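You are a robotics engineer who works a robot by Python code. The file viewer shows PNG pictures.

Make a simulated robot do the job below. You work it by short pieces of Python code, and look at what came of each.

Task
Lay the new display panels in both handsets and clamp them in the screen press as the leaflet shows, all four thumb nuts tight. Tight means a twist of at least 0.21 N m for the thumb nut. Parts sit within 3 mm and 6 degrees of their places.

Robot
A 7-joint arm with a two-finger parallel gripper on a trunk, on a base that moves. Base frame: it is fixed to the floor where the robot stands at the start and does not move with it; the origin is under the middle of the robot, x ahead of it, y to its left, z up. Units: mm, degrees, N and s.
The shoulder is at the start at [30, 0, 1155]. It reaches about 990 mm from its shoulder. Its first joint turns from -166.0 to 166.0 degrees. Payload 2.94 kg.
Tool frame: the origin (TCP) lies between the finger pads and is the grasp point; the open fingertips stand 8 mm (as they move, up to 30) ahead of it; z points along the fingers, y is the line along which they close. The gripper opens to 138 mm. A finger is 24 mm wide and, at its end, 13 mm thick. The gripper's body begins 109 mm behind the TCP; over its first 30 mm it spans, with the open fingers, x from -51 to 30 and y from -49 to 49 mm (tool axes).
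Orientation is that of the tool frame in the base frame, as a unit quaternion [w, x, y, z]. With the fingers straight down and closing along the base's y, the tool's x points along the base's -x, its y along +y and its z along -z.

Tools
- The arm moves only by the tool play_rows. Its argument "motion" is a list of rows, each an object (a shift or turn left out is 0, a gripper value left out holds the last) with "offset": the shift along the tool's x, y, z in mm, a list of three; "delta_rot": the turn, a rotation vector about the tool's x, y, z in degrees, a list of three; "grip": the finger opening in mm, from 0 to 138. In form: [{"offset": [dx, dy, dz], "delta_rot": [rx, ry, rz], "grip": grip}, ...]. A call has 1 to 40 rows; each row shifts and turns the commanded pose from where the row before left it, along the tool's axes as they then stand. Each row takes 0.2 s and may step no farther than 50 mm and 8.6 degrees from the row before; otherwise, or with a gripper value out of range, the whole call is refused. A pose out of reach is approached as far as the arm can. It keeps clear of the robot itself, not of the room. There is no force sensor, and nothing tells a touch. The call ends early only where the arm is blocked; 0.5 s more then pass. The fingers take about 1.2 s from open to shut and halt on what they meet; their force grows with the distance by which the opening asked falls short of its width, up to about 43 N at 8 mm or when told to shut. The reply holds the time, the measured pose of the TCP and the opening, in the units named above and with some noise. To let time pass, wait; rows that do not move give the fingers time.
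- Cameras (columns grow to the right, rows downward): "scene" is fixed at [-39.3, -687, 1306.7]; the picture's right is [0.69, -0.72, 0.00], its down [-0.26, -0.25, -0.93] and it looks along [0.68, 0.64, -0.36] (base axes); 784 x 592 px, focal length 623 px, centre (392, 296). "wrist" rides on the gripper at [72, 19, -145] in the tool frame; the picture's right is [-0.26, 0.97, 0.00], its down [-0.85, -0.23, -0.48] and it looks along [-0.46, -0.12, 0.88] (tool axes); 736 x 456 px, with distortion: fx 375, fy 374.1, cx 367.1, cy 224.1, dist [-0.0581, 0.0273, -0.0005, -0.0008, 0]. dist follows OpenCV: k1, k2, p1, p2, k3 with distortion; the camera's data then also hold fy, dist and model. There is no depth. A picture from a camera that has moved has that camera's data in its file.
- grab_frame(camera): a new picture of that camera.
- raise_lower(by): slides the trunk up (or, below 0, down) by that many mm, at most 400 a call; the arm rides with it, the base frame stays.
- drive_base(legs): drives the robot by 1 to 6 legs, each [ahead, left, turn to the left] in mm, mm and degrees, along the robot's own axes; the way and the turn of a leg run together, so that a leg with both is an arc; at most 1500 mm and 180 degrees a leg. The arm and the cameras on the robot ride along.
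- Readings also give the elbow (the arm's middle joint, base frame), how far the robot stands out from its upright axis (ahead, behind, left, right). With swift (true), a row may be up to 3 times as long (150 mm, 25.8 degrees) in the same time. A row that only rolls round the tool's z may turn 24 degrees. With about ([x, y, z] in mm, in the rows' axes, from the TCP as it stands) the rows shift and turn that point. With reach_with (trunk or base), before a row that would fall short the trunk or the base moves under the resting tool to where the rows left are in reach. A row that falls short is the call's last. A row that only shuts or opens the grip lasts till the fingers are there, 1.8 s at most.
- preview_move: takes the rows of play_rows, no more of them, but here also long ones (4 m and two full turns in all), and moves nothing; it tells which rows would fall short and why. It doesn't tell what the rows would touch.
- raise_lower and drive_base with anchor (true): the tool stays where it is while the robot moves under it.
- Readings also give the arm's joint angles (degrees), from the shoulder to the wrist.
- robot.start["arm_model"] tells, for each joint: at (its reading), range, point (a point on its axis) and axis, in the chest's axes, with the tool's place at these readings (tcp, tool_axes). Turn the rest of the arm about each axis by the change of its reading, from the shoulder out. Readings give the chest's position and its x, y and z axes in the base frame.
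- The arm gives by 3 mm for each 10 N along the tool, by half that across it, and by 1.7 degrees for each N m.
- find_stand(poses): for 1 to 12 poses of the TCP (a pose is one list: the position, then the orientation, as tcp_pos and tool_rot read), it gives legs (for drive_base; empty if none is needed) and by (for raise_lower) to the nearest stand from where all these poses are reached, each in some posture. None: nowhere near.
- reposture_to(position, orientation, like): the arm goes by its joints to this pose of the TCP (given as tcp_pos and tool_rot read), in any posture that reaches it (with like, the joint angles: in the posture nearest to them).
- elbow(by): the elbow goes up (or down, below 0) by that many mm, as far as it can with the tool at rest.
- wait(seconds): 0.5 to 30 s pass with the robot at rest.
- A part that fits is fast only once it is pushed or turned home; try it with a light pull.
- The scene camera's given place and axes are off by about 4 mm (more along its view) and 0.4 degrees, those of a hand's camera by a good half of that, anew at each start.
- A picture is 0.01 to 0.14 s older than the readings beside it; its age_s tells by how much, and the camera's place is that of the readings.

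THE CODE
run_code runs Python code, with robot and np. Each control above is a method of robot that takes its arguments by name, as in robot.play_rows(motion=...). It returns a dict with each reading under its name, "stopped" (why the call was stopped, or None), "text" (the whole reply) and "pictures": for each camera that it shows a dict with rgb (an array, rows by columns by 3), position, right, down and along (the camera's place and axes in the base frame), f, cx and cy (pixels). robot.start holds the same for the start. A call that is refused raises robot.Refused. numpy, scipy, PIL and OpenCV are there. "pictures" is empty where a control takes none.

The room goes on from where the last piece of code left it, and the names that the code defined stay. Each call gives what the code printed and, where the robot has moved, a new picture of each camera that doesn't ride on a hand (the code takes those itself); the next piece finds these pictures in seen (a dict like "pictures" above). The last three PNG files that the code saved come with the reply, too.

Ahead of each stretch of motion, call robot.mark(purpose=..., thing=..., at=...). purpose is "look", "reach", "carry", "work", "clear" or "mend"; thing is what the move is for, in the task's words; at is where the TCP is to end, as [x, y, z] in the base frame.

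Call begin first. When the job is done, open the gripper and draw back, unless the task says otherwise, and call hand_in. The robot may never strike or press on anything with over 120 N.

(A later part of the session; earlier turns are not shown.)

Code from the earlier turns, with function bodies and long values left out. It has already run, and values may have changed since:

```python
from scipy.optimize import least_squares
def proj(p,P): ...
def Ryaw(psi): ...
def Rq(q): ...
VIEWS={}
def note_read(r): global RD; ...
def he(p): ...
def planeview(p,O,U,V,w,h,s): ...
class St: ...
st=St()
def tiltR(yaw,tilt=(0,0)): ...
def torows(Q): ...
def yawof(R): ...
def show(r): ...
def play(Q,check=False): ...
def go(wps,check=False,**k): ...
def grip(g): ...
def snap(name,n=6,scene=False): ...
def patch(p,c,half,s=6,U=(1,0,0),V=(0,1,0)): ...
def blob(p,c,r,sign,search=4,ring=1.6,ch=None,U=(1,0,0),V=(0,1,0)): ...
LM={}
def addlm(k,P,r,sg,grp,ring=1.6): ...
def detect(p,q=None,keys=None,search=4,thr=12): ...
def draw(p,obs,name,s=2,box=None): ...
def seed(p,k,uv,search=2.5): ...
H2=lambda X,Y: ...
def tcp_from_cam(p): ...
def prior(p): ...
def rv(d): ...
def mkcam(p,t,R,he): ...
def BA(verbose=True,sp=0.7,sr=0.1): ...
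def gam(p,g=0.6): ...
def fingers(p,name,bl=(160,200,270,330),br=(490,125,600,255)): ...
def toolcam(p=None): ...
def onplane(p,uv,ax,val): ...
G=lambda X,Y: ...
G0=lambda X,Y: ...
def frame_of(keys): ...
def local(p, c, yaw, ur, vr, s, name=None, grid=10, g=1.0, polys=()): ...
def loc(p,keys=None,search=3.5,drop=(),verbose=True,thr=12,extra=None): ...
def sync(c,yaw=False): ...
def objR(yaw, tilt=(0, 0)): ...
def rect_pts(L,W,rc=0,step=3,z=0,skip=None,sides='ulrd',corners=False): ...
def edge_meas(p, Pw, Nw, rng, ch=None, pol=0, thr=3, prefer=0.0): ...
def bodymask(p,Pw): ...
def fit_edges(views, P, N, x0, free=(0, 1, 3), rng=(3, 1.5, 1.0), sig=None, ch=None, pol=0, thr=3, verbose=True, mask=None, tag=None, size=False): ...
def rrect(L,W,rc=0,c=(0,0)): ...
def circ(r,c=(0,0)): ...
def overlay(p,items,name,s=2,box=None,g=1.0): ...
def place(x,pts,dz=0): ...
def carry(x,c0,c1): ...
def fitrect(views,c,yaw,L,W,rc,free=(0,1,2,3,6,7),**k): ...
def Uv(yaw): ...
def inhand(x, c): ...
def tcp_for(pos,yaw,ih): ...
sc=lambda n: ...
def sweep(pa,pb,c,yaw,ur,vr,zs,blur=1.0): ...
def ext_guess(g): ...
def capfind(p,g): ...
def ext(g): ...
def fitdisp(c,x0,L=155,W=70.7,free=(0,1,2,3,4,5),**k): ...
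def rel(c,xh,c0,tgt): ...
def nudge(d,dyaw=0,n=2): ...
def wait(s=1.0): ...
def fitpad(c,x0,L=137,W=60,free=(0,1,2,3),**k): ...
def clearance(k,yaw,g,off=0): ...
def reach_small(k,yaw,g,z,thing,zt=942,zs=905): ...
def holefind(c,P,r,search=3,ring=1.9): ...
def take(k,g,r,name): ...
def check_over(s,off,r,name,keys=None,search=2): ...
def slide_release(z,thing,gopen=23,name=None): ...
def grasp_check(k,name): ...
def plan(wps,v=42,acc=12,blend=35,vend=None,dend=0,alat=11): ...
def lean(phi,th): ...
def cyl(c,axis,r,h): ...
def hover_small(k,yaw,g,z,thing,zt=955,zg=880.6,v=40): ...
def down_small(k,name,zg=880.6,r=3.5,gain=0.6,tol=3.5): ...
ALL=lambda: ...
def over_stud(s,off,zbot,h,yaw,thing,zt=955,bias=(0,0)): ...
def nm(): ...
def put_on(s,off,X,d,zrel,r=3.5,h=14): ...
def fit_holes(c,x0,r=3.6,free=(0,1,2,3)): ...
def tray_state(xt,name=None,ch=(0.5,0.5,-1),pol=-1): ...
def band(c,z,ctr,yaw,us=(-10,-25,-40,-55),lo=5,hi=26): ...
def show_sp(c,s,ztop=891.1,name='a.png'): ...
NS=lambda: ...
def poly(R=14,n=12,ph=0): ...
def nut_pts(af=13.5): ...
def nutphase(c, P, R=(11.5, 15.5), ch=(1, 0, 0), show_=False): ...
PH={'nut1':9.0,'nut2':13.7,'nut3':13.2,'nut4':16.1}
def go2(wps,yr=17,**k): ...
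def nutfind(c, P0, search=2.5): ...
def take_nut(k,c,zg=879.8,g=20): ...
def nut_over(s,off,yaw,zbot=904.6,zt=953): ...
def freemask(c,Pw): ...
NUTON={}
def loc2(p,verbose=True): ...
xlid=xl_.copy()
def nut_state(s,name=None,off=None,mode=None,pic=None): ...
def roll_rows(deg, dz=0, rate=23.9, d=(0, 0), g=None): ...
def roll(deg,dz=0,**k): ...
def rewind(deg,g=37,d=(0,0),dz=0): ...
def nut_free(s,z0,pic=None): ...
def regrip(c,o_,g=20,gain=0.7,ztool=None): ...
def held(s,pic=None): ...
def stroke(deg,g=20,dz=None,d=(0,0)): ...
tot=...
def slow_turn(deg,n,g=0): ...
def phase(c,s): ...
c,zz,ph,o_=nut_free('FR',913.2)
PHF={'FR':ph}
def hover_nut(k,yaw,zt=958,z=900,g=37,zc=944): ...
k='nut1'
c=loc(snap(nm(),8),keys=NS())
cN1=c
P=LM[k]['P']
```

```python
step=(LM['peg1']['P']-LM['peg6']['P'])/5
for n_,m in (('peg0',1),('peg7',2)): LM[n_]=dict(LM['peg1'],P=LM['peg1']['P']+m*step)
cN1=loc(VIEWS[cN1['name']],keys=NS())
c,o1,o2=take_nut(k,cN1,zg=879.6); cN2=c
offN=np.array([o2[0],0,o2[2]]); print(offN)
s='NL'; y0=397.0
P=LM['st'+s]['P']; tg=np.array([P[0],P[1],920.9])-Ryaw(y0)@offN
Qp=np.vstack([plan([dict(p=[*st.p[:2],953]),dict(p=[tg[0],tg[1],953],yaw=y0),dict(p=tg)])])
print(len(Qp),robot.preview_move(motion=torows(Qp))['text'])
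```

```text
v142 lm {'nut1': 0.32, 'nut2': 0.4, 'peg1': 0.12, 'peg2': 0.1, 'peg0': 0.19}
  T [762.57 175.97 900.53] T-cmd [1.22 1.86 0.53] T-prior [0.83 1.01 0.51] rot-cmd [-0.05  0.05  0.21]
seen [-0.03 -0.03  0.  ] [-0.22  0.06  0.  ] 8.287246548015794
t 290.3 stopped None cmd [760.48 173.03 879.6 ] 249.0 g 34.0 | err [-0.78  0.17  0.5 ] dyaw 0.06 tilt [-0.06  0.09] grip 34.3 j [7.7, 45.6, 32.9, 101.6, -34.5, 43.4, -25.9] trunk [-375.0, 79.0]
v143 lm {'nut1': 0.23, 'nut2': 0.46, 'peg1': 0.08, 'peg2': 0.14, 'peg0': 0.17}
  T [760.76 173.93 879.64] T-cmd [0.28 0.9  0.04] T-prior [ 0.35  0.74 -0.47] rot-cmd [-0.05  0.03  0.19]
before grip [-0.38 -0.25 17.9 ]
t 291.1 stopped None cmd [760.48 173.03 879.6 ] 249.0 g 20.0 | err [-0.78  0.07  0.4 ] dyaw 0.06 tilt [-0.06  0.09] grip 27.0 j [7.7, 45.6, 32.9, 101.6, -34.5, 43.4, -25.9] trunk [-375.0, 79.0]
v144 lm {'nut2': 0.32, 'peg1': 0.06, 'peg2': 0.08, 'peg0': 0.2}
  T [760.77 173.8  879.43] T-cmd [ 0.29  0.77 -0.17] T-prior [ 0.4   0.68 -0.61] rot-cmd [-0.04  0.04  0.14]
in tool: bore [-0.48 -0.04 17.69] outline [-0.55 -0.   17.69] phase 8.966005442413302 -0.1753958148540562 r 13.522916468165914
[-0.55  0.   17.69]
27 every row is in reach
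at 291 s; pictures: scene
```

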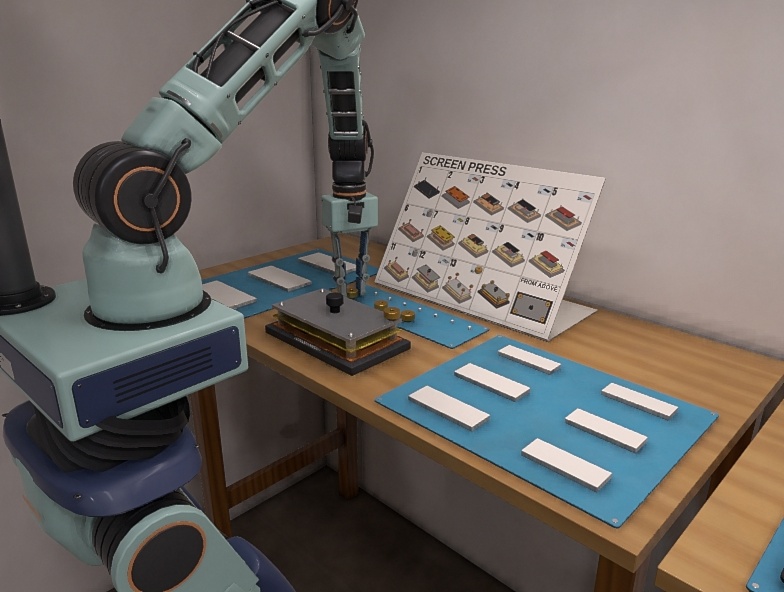

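```python
nut_over(s,offN,y0,zbot=904.0)
c,X0=nut_state(s,pic='a.png'); cN3=c
it=[(place([*X0,0],poly(ph=st.yaw)),(0,255,0)),(place(xlid[:6],rrect(203.6,115.5,0.1)),(0,255,0))]
overlay(c,it,'b.png',2); print(RD['joints allow a turn about the tool\'s z of'])
```

```text
t 296.5 stopped None cmd [565.42 143.87 937.99] 397.0 g 20.0 | err [-1.42  0.73 -1.49] dyaw 0.09 tilt [-0.11 -0.04] grip 27.0 j [44.7, 39.2, 78.2, 138.9, -56.2, 48.2, -141.9] trunk [-375.0, 79.0]
v145 lm 2 med 0.24 edges u:34/38(-0.08) l:27/27(-0.11) r:26/26(-0.06) d:39/39(-0.00) | T [564.97 145.08 937.32] T-cmd [-0.45  1.21 -0.67] rot-cmd [-0.06  0.09  0.09]
   nut top [564.5  144.73 919.63] need [ 0.48 -1.2 ] bore shift in tool [-0.84  0.48  0.  ] flats vs hand -1.0 (a 0.12, r 13.24)
[360.0, -40.0]
at 297 s; pictures: scene, a.png, b.png
```

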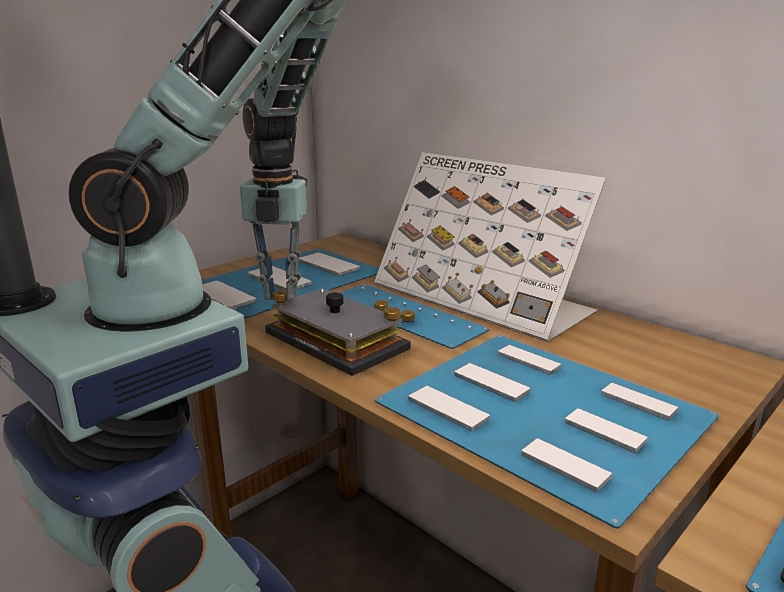

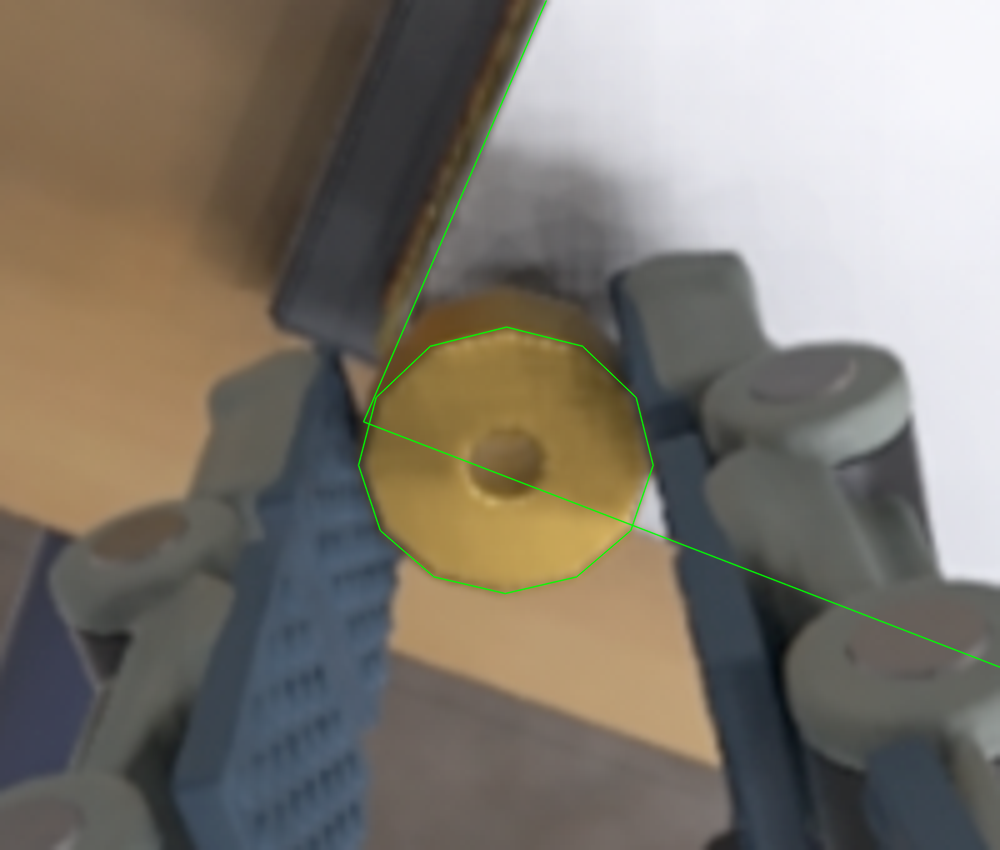

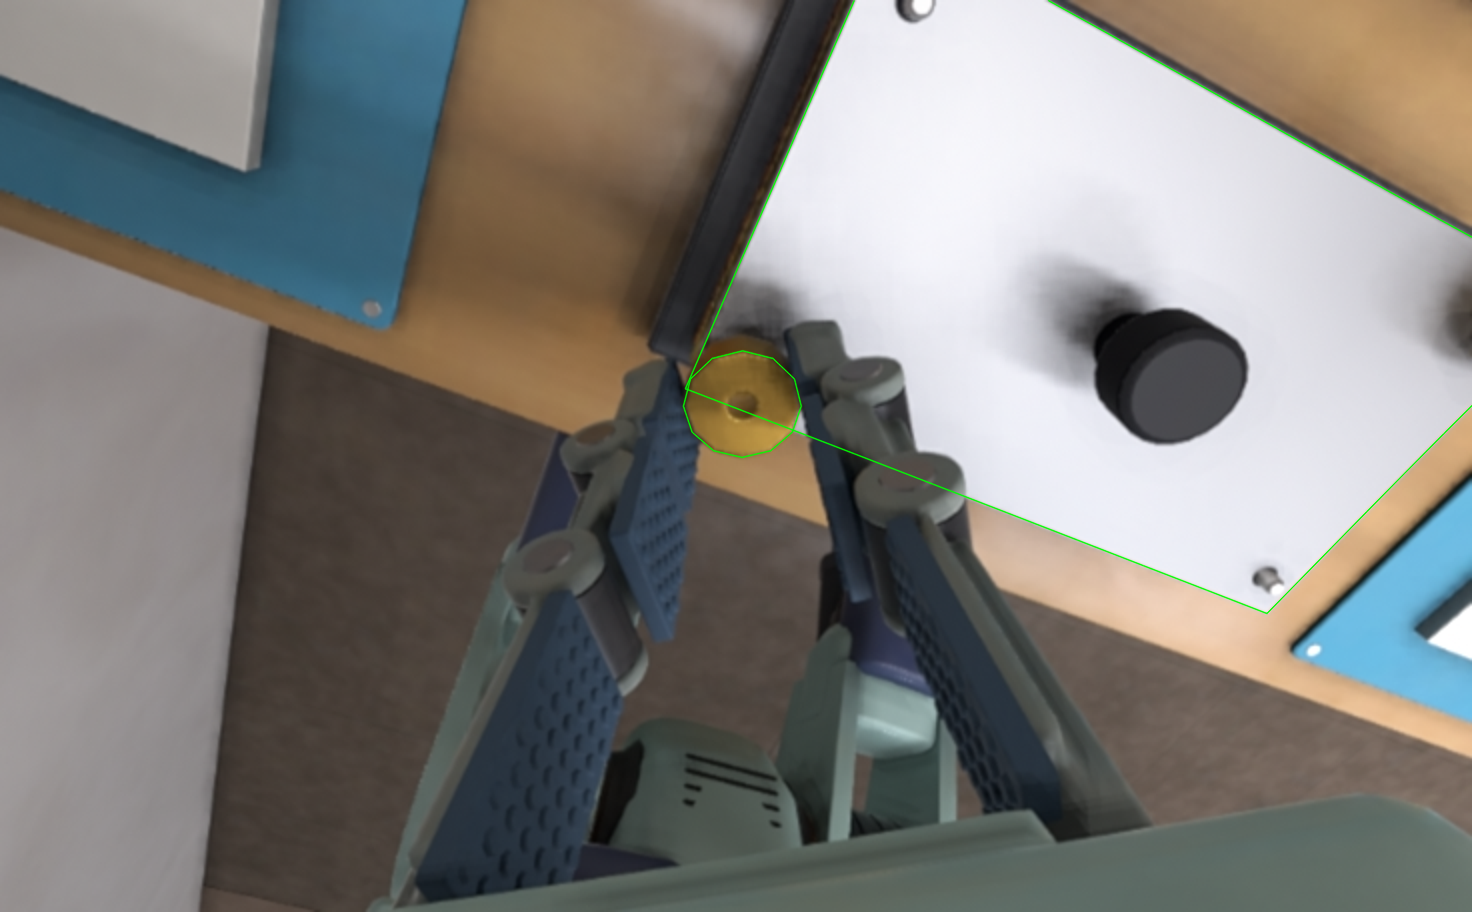

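```python
def seat_on_tip(s,c,X0):
    for i in range(3):
        d=LM['st'+s]['P'][:2]-X0[:2]
        if np.hypot(*d)<0.7: break
        nudge([*(0.62*d),min(0,919.3-X0[2])*0.7],0,1); c,X0=nut_state(s)
    d=LM['st'+s]['P'][:2]-X0[:2]; assert np.hypot(*d)<0.8
    D_=X0[2]-916.5; p=st.p.copy(); n=3 if D_<4 else 4
    play([[p[0]+0.5*d[0],p[1]+0.5*d[1],p[2]-D_*(i+1)/n,st.yaw,st.g,0,0] for i in range(n)])
    return nut_state(s,pic='a.png')
c,X0=seat_on_tip(s,c,X0)
```

```text
t 297.1 stopped None cmd [565.71 143.13 937.76] 397.0 g 20.0 | err [-0.11  1.77 -1.26] dyaw 0.09 tilt [-0.11 -0.04] grip 27.0 j [44.8, 39.2, 78.1, 138.9, -56.3, 48.2, -142.1] trunk [-375.0, 79.0]
v146 lm 2 med 0.26 edges u:36/39(-0.07) l:27/27(-0.10) r:27/27(-0.05) d:39/39(0.00) | T [565.57 144.31 937.31] T-cmd [-0.14  1.19 -0.45] rot-cmd [-0.08  0.11  0.1 ]
   nut top [565.1  143.96 919.62] need [-0.12 -0.42] bore shift in tool [-0.91  0.38  0.  ] flats vs hand -1.5 (a 0.11, r 13.24)
t 298.1 stopped None cmd [565.65 142.92 934.63] 397.0 g 20.0 | err [-1.15  1.48  0.17] dyaw 0.09 tilt [-0.07 -0.15] grip 27.0 j [44.4, 39.3, 77.6, 139.0, -56.7, 47.9, -141.7] trunk [-375.0, 79.0]
v147 lm 2 med 0.31 edges u:35/39(-0.04) l:27/27(-0.14) r:25/25(-0.09) d:38/38(0.01) | T [565.42 144.15 934.98] T-cmd [-0.23  1.23  0.35] rot-cmd [-0.14  0.1   0.05]
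   nut top [564.95 143.77 917.3 ] need [ 0.03 -0.24] bore shift in tool [-0.94  0.58  0.  ] flats vs hand -1.4 (a 0.09, r 13.20)
at 298 s; pictures: scene, a.png
```

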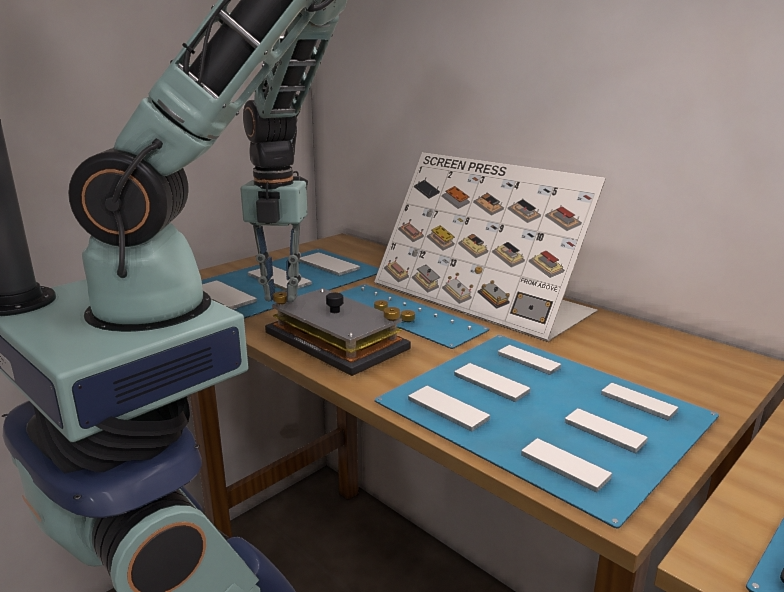

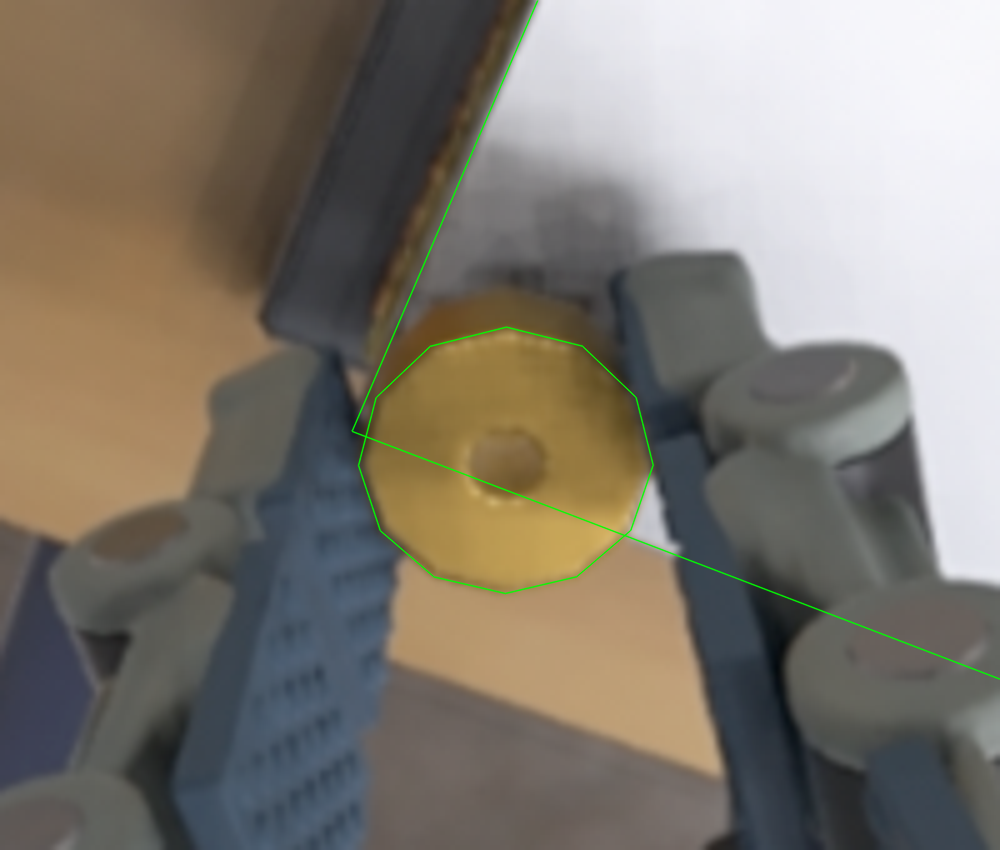

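```python
robot.mark(purpose='work',thing='thumb nut',at=[565.0,143.5,930.5])
print(robot.preview_move(motion=torows(np.array(roll_rows(390,1.3))))['text'])
roll(390,1.3)
c,X0=nut_state(s,pic='a.png'); print(RD['joints allow a turn about the tool\'s z of'])
assert X0[2]<916.8
rewind(390,d=(-0.35,0))
def nut_free(s,z0,pic=None):
    p=snap(nm(),6); c=loc2(p); S=LM['st'+s]['P']
    X=np.array([S[0],S[1],z0])
    for i in range(2):
        ph,a,x=nutphase(c,X); X=X+np.r_[x[1:3],0]
    u=proj(c,X)[0]
    z=least_squares(lambda z:proj(c,np.array([S[0],S[1],z[0]]))[0]-u,[z0]); zz=z.x[0]
    o_=c['TR'].T@(np.array([S[0],S[1],zz])-c['T'])
    print('   nut top z %.2f (res %s) r %.2f | in tool'%(zz,z.fun,x[0]),o_,'flats %.1f vs hand %.1f (a %.2f)'%(ph,(ph-yawof(c['TR'])+15)%30-15,a))
    if pic: overlay(c,[(place([S[0],S[1],zz,0],poly(ph=ph)),(0,255,0))],pic,5,box=(270,110,470,280),g=0.8)
    return c,zz,ph,o_
c,zz,ph,o_=nut_free(s,916.2,'b.png')
```

```text
every row is in reach
t 302.5 stopped None cmd [565.65 142.92 933.33] 7.0 g 20.0 | err [ 0.75 -1.02  0.77] dyaw -0.12 tilt [-0.13  0.22] grip 27.0 j [-59.6, 16.5, -40.9, 139.2, 22.2, 30.1, 173.5] trunk [-375.0, 79.0]
v148 lm 1 med 0.12 edges u:38/38(-0.04) l:33/33(-0.01) | T [565.41 143.62 933.95] T-cmd [-0.24  0.7   0.61] rot-cmd [ 0.2   0.09 -0.06]
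   nut top [564.84 143.61 916.26] need [ 0.14 -0.08] bore shift in tool None flats vs hand -1.2 (a 0.12, r 13.07)
[40.0, -360.0]
t 307.0 stopped None cmd [565.3  142.92 933.33] 397.0 g 37.0 | err [-1.4   1.58  0.47] dyaw 0.34 tilt [ 0.04 -0.11] grip 37.5 j [20.7, 17.7, 46.3, 139.3, -25.6, 30.9, -170.8] trunk [-375.0, 79.0]
v149 lm 2 med 0.13 edges u:33/38(-0.05) l:27/27(-0.08) r:25/25(-0.05) d:38/38(0.03) | T [564.81 143.61 933.98] T-cmd [-0.49  0.69  0.65] rot-cmd [-0.06 -0.01  0.33]
   nut top z 915.75 (res [ 0.04 -0.  ]) r 13.14 | in tool [ 0.1   0.14 18.23] flats 6.5 vs hand -0.9 (a 0.15)
at 307 s; pictures: scene, a.png, b.png
```

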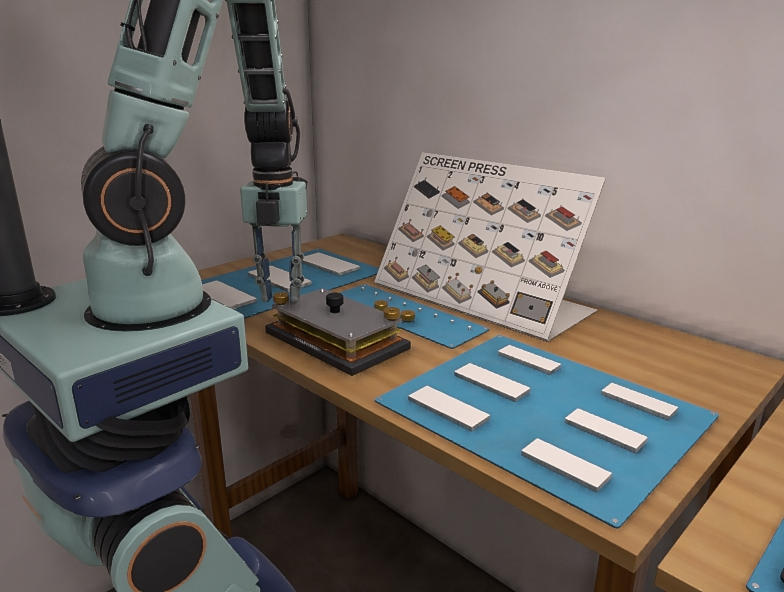

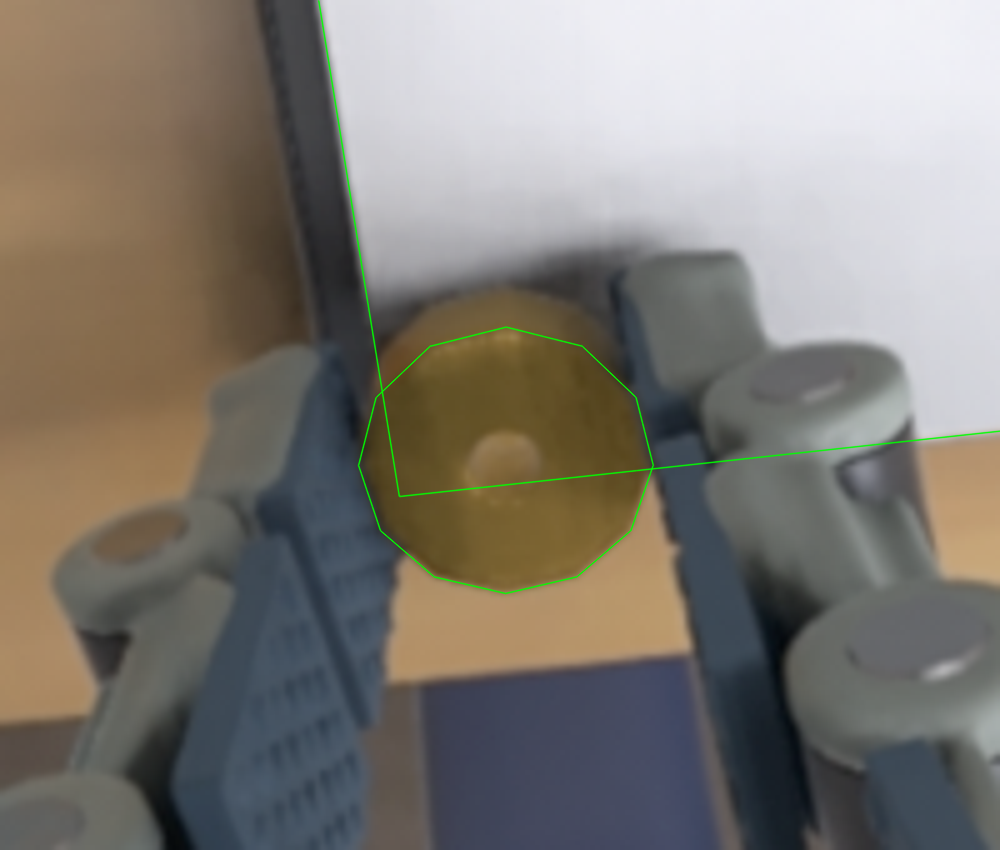

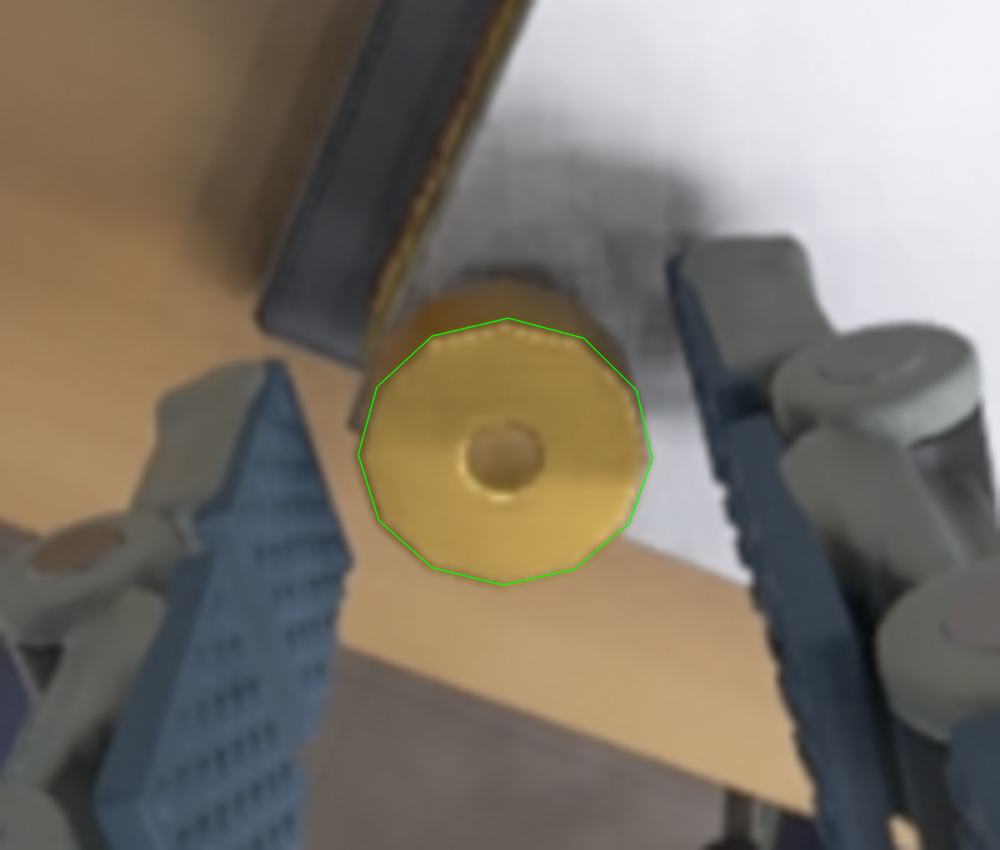

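```python
def held2(s,z0,pic=None):
    c,zz,ph,o_=nut_free(s,z0,pic); lag=(yawof(c['TR'])-st.yaw+180)%360-180; sl=(ph-yawof(c['TR'])+15)%30-15
    print('   lag %.2f slip %.1f width %.1f'%(lag,sl,RD['grip_width'])); return c,zz,ph,lag,sl
stroke(375); c,zz,ph,lag,sl=held2(s,915.1); assert abs(sl)<3.5 and RD['grip_width']<27.6
rewind(360); c,zz,ph,o_=nut_free(s,915.1); assert np.hypot(*o_[:2])<1.5
stroke(375); c,zz,ph,lag,sl=held2(s,914.1); assert abs(sl)<3.5 and RD['grip_width']<27.6
rewind(390); c,zz,ph,o_=nut_free(s,914.1,'a.png')
```

```text
t 311.6 stopped None cmd [565.3  142.92 932.29] 22.0 g 20.0 | err [-0.9  -0.02  0.51] dyaw -0.21 tilt [0.23 0.04] grip 27.0 j [-49.9, 14.6, -29.9, 139.4, 15.1, 28.6, 165.7] trunk [-375.0, 79.0]
v150 lm 1 med 0.06 edges u:36/36(-0.04) l:32/32(-0.01) d:18/18(-0.01) | T [564.73 143.66 932.85] T-cmd [-0.58  0.74  0.56] rot-cmd [ 0.02 -0.17 -0.24]
   nut top z 914.51 (res [-0.03  0.  ]) r 13.14 | in tool [ 0.13  0.19 18.34] flats 21.9 vs hand 0.2 (a 0.14)
   lag -0.24 slip 0.2 width 27.0
t 315.8 stopped None cmd [565.3  142.92 932.29] 382.0 g 37.0 | err [ 0.6   0.68 -0.79] dyaw 0.37 tilt [ 0.04 -0.22] grip 37.4 j [19.5, 17.8, 44.9, 139.2, -25.5, 30.3, -156.1] trunk [-375.0, 79.0]
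v151 lm 1 med 0.12 edges u:36/36(0.00) l:27/28(-0.08) r:2/2(-0.54) d:18/18(0.06) | T [565.9  143.93 931.74] T-cmd [ 0.6   1.01 -0.56] rot-cmd [-0.06 -0.09  0.21]
   nut top z 914.42 (res [-0.21  0.  ]) r 13.06 | in tool [-1.02 -0.01 17.32] flats 22.9 vs hand 0.7 (a 0.21)
t 320.5 stopped None cmd [565.3  142.92 931.25] 7.0 g 20.0 | err [ 0.2   0.58 -0.55] dyaw -0.35 tilt [0.33 0.25] grip 27.1 j [-63.4, 18.0, -45.1, 139.6, 26.4, 29.9, 169.7] trunk [-375.0, 79.0]
v152 lm 1 med 0.02 edges u:37/37(-0.02) l:32/32(-0.04) | T [565.73 143.61 931.19] T-cmd [ 0.42  0.69 -0.06] rot-cmd [ 0.28 -0.34 -0.38]
   nut top z 914.05 (res [-0.4  0. ]) r 13.42 | in tool [-0.86  0.06 17.14] flats 6.1 vs hand -0.6 (a 0.16)
   lag -0.38 slip -0.6 width 27.1
t 325.0 stopped None cmd [565.3  142.92 931.25] 397.0 g 37.0 | err [-0.9   0.78 -2.35] dyaw 0.20 tilt [ 0.15 -0.07] grip 37.2 j [19.0, 18.2, 44.5, 139.5, -26.4, 29.9, -169.9] trunk [-375.0, 79.0]
v153 lm 2 med 0.33 edges u:31/36(-0.09) l:27/27(-0.09) r:23/23(-0.06) d:35/35(0.01) | T [564.84 144.15 929.6 ] T-cmd [-0.46  1.24 -1.65] rot-cmd [-0.07 -0.18  0.2 ]
   nut top z 913.53 (res [ 0.06 -0.  ]) r 13.15 | in tool [-0.29  0.53 16.06] flats 6.5 vs hand -0.7 (a 0.18)
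at 325 s; pictures: scene, a.png
```

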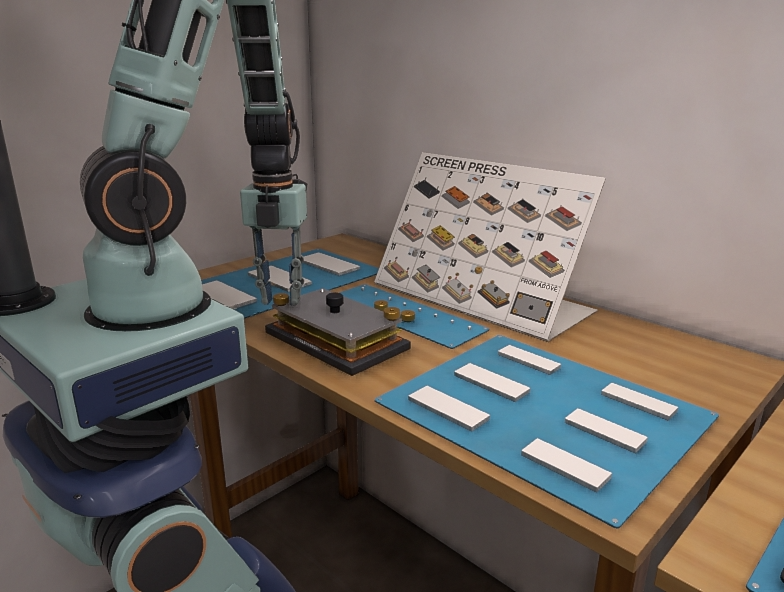

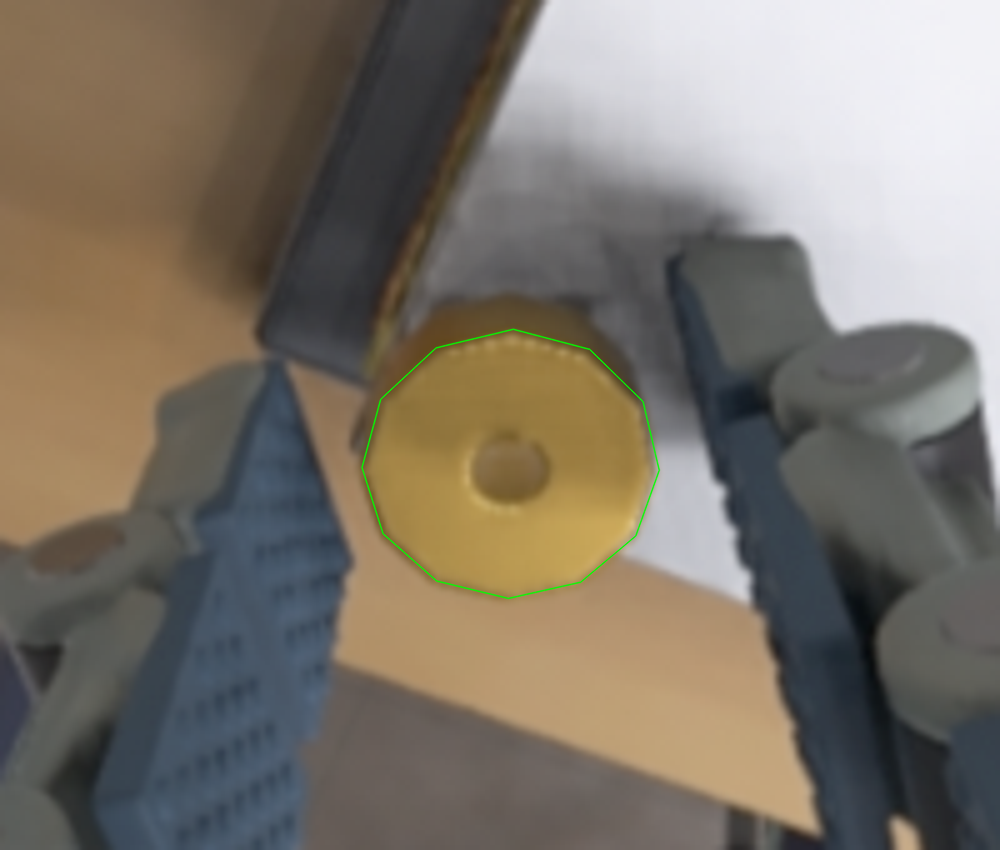

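```python
def finish(s,first,step=36,maxn=5):
    stroke(first,g=0,dz=first/360*0.6)
    c,zz,ph,lag,sl=held2(s,913.2,'a.png'); tot=first
    for i in range(maxn):
        if lag>0.55 or abs(sl)>3 or RD['grip_width']>27.45: break
        slow_turn(step,4); tot+=step
        c,zz,ph,lag,sl=held2(s,913.0,'a.png')
    print('turned',tot); return c,zz,ph,lag,sl
robot.mark(purpose='work',thing='thumb nut',at=[565.0,143.5,930.5])
c,zz,ph,lag,sl=finish(s,265,maxn=3)
```

```text
t 328.6 stopped None cmd [565.3  142.92 930.81] 132.0 g 0.0 | err [-0.7   0.78 -1.91] dyaw 0.10 tilt [-0.16  0.2 ] grip 27.1 j [-29.5, 13.7, -8.3, 139.5, 4.9, 27.1, 64.9] trunk [-375.0, 79.0]
v154 lm 8 med 0.10 edges u:27/27(0.03) r:24/24(-0.07) d:8/8(0.19) | T [565.18 143.67 928.63] T-cmd [-0.13  0.76 -2.18] rot-cmd [0.21 0.23 0.06]
   nut top z 913.02 (res [-0.54  0.01]) r 13.08 | in tool [-0.05 -0.24 15.61] flats 11.5 vs hand -0.6 (a 0.17)
   lag 0.06 slip -0.6 width 27.1
t 330.2 stopped None cmd [565.3  142.92 930.81] 96.0 g 0.0 | err [-0.5   0.98 -2.01] dyaw 0.16 tilt [0.14 0.33] grip 27.1 j [-36.4, 13.9, -15.6, 139.7, 8.7, 27.0, 97.3] trunk [-375.0, 79.0]
v155 lm 6 med 0.13 edges u:34/34(-0.05) l:41/41(0.05) r:33/33(-0.06) | T [565.12 143.76 928.94] T-cmd [-0.19  0.84 -1.87] rot-cmd [0.29 0.13 0.01]
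   nut top z 912.91 (res [-0.02  0.  ]) r 13.24 | in tool [-0.29 -0.14 16.03] flats 5.1 vs hand -0.9 (a 0.18)
   lag 0.01 slip -0.9 width 27.1
t 331.4 stopped None cmd [565.3  142.92 930.81] 60.0 g 0.0 | err [-0.5   0.98 -2.41] dyaw 0.83 tilt [-0.17  0.3 ] grip 27.1 j [-43.0, 14.6, -22.8, 139.5, 12.7, 27.6, 128.7] trunk [-375.0, 79.0]
v156 lm 1 med 0.21 edges u:42/42(-0.02) l:6/6(-0.27) r:45/45(0.02) d:33/33(0.03) | T [565.31 143.85 929.03] T-cmd [ 0.01  0.94 -1.78] rot-cmd [0.27 0.15 0.82]
   nut top z 912.53 (res [-0.01  0.  ]) r 13.28 | in tool [-0.49 -0.06 16.49] flats 3.3 vs hand 2.5 (a 0.18)
   lag 0.82 slip 2.5 width 27.1
turned 337
at 331 s; pictures: scene, a.png
```

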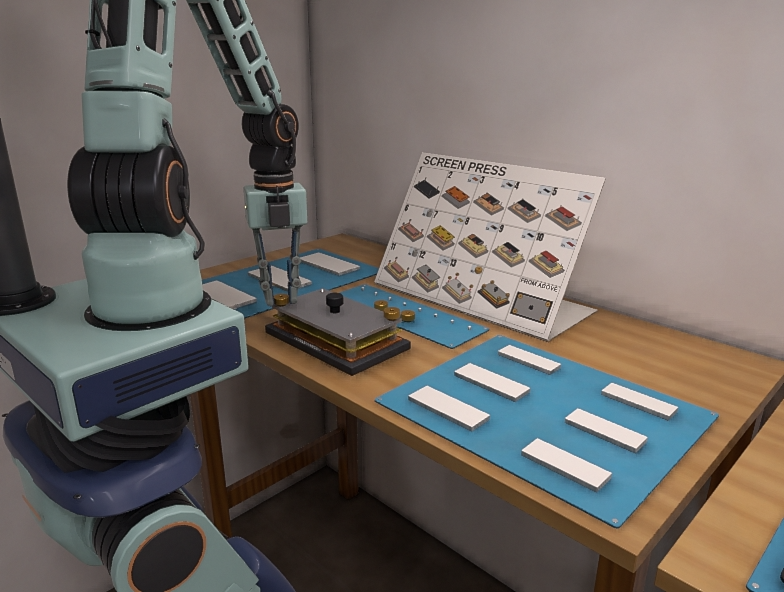

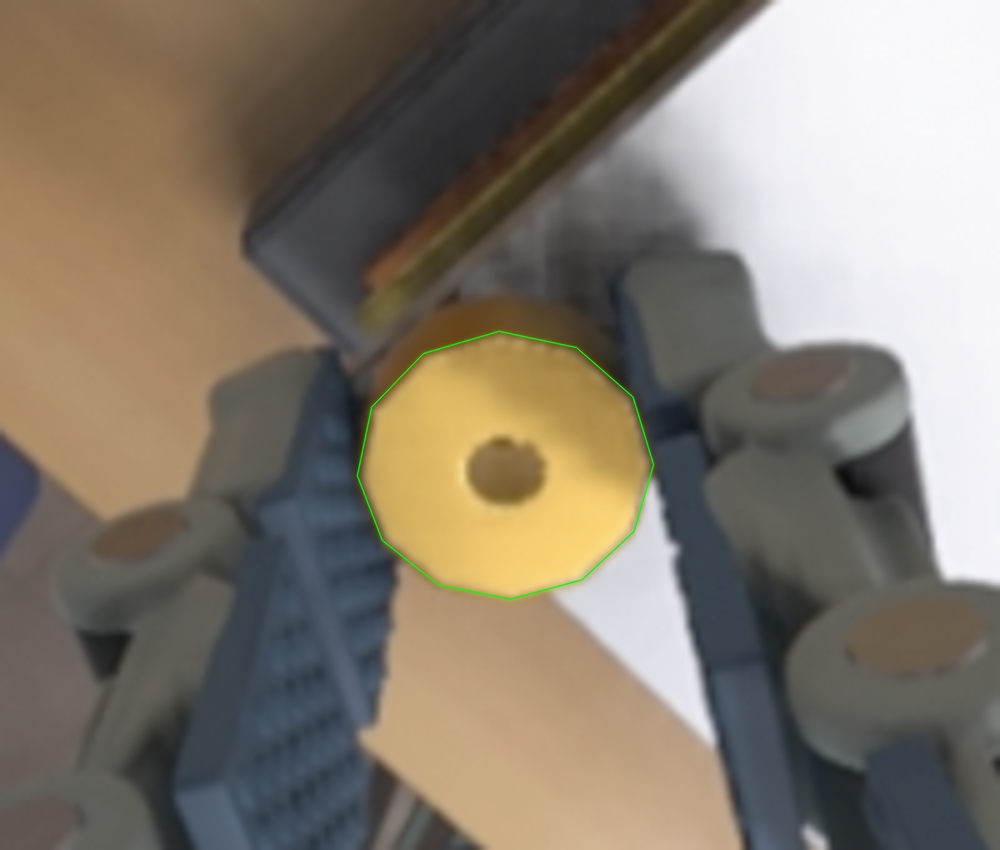

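```python
slow_turn(4,2)
c,zz,ph,lag,sl=held2(s,913.0); r1=yawof(Rq(RD['tool_rot']))
def let_go(s,lag,r1):
    robot.mark(purpose='clear',thing='thumb nut',at=[st.p[0],st.p[1],955])
    grip(37); NUTON[s]=True
    c,zz,ph,o_=nut_free(s,913.0); PHF[s]=ph
    l2=(yawof(c['TR'])-st.yaw+180)%360-180; r2=yawof(Rq(RD['tool_rot']))
    print('spring-back: camera %.2f readings %.2f'%(lag-l2,(r1-r2+180)%360-180)); return c
assert lag>0.55
c=let_go(s,lag,r1)
```

```text
t 332.0 stopped None cmd [565.3  142.92 930.81] 56.0 g 0.0 | err [-0.4   1.08 -2.31] dyaw 1.07 tilt [-0.26  0.25] grip 27.1 j [-43.7, 14.7, -23.6, 139.4, 13.1, 27.8, 132.0] trunk [-375.0, 79.0]
v157 lm 1 med 0.16 edges u:41/41(-0.00) l:4/4(-0.24) r:44/45(0.02) d:39/39(0.03) | T [565.4  143.95 929.25] T-cmd [ 0.1   1.04 -1.56] rot-cmd [0.28 0.24 1.18]
   nut top z 912.64 (res [-0.01  0.  ]) r 13.29 | in tool [-0.61 -0.03 16.61] flats 0.7 vs hand 3.6 (a 0.17)
   lag 1.18 slip 3.6 width 27.1
t 333.3 stopped None cmd [565.3  142.92 930.81] 56.0 g 37.0 | err [-0.    0.18 -1.01] dyaw 0.05 tilt [ 0.21 -0.15] grip 37.0 j [-44.7, 14.5, -24.2, 139.5, 12.3, 27.7, 134.1] trunk [-375.0, 79.0]
v158 lm 1 med 0.11 edges u:44/44(-0.00) l:4/4(-0.13) r:43/43(0.02) d:41/41(-0.00) | T [564.76 143.56 930.28] T-cmd [-0.55  0.65 -0.53] rot-cmd [-0.11 -0.1   0.07]
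   nut top z 912.61 (res [ 0.05 -0.  ]) r 13.19 | in tool [ 0.11  0.15 17.67] flats 0.8 vs hand 4.7 (a 0.15)
spring-back: camera 1.11 readings 1.02
at 333 s; pictures: scene
```

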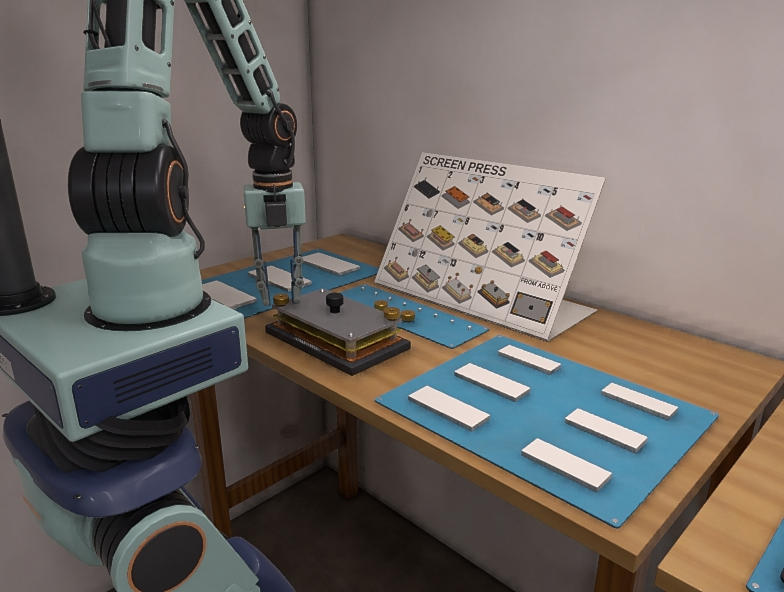

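```python
k='nut2'
hover_nut(k,223.7,zt=960)
c=loc(snap(nm(),8),keys=NS()); cN1=c
P=LM[k]['P']; print(nutphase(c,P))
overlay(c,[(place([*P,0],poly(ph=PH[k])),(0,255,0))],'a.png',2)
```

```text
t 339.1 stopped None cmd [754.85  84.86 900.  ] 223.7 g 37.0 | err [-0.65  1.24 -3.  ] dyaw -0.01 tilt [-0.32 -0.13] grip 37.0 j [-0.7, 36.2, 7.9, 106.6, -7.7, 38.0, -30.6] trunk [-375.0, 79.0]
v159 lm {'matNL': 0.21, 'matFL': 0.28, 'nut2': 0.59, 'nut3': 0.34, 'peg1': 0.02, 'peg3': 0.03, 'peg4': 0.23, 'peg5': 0.13, 'peg6': 0.09, 'peg0': 0.24}
  T [754.88  86.53 897.61] T-cmd [ 0.03  1.67 -2.39] T-prior [-0.09  0.77 -0.52] rot-cmd [-0.23  0.13 -0.06]
(np.float64(13.411750026655078), np.float64(0.1709626879165204), array([13.61,  0.02,  0.38]))
at 339 s; pictures: scene, a.png
```

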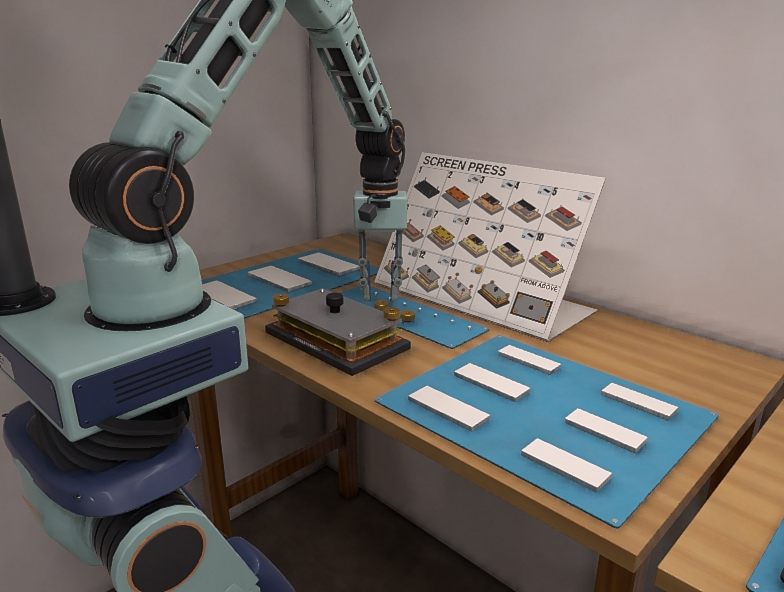

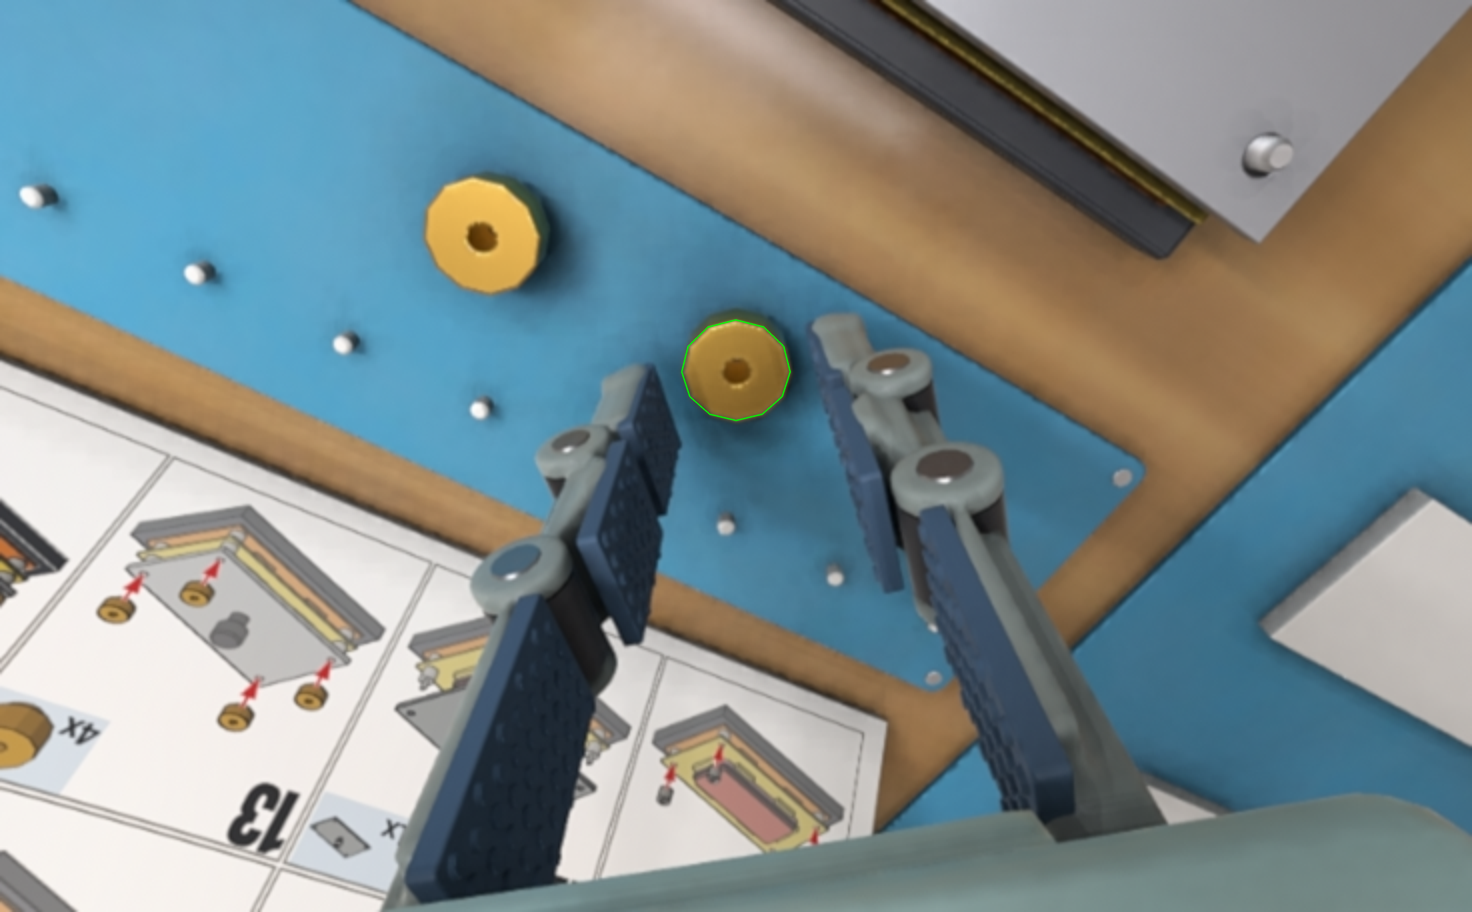

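```python
c,o1,o2=take_nut(k,cN1,zg=880.8); cN2=c
offN=np.array([o2[0],0,o2[2]]); print(offN); assert abs(offN[0])<1.5
s='FL'; y0=395.0
nut_over(s,offN,y0,zbot=904.6)
c,X0=nut_state(s,pic='a.png'); cN3=c
it=[(place([*X0,0],poly(ph=st.yaw)),(0,255,0)),(place(xlid[:6],rrect(203.6,115.5,0.1)),(0,255,0))]
overlay(c,it,'b.png',2); print(RD['joints allow a turn about the tool\'s z of'])
```

```text
seen [0.07 0.08 0.  ] [0.01 0.38 0.  ] 13.584442907652656
t 340.2 stopped None cmd [754.84  84.08 880.8 ] 223.7 g 34.0 | err [-0.04  0.72 -2.5 ] dyaw -0.01 tilt [-0.04  0.11] grip 34.5 j [-0.7, 38.3, 7.6, 106.9, -8.1, 35.4, -30.5] trunk [-375.0, 79.0]
v160 lm {'matNL': 0.14, 'matFL': 0.12, 'nut2': 0.54, 'nut3': 0.35, 'peg1': 0.19, 'peg3': 0.03, 'peg4': 0.21, 'peg5': 0.31, 'peg0': 0.15}
  T [755.22  85.61 878.99] T-cmd [ 0.38  1.53 -1.81] T-prior [ 0.17  0.72 -0.74] rot-cmd [-0.05 -0.08 -0.08]
before grip [ 0.53  0.01 17.23]
t 341.3 stopped None cmd [754.84  84.08 880.8 ] 223.7 g 20.0 | err [-0.34  0.52 -2.3 ] dyaw -0.01 tilt [0. 0.] grip 27.6 j [-0.7, 38.2, 7.6, 106.9, -8.1, 35.4, -30.5] trunk [-375.0, 79.0]
v161 lm {'matNL': 0.14, 'nut3': 0.57, 'peg1': 0.28, 'peg3': 0.05, 'peg4': 0.17, 'peg5': 0.07, 'peg0': 0.1}
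  T [754.97  85.28 879.09] T-cmd [ 0.14  1.2  -1.71] T-prior [ 0.13  0.56 -0.77] rot-cmd [-0.08 -0.05 -0.1 ]
in tool: bore [ 0.78 -0.15 17.33] outline [ 0.56 -0.14 17.33] phase 14.07456209390019 0.47692391190747685 r 13.62106774998699
[ 0.56  0.   17.33]
t 347.4 stopped None cmd [656.52 141.5  938.23] 395.0 g 20.0 | err [ 0.28  1.2  -1.63] dyaw -0.09 tilt [-0.21  0.29] grip 27.6 j [30.3, 34.6, 56.4, 123.3, -41.9, 44.5, -161.4] trunk [-375.0, 79.0]
v162 lm 3 med 0.27 edges u:0/2(0.90) l:19/19(-0.06) r:25/25(0.03) d:32/32(-0.02) | T [656.26 142.61 937.06] T-cmd [-0.26  1.11 -1.18] rot-cmd [ 0.35  0.34 -0.1 ]
   nut top [656.61 143.03 919.72] need [ 0.36 -1.21] bore shift in tool [-0.15 -0.05  0.  ] flats vs hand -0.1 (a 0.11, r 13.15)
[360.0, -30.0]
at 347 s; pictures: scene, a.png, b.png
```

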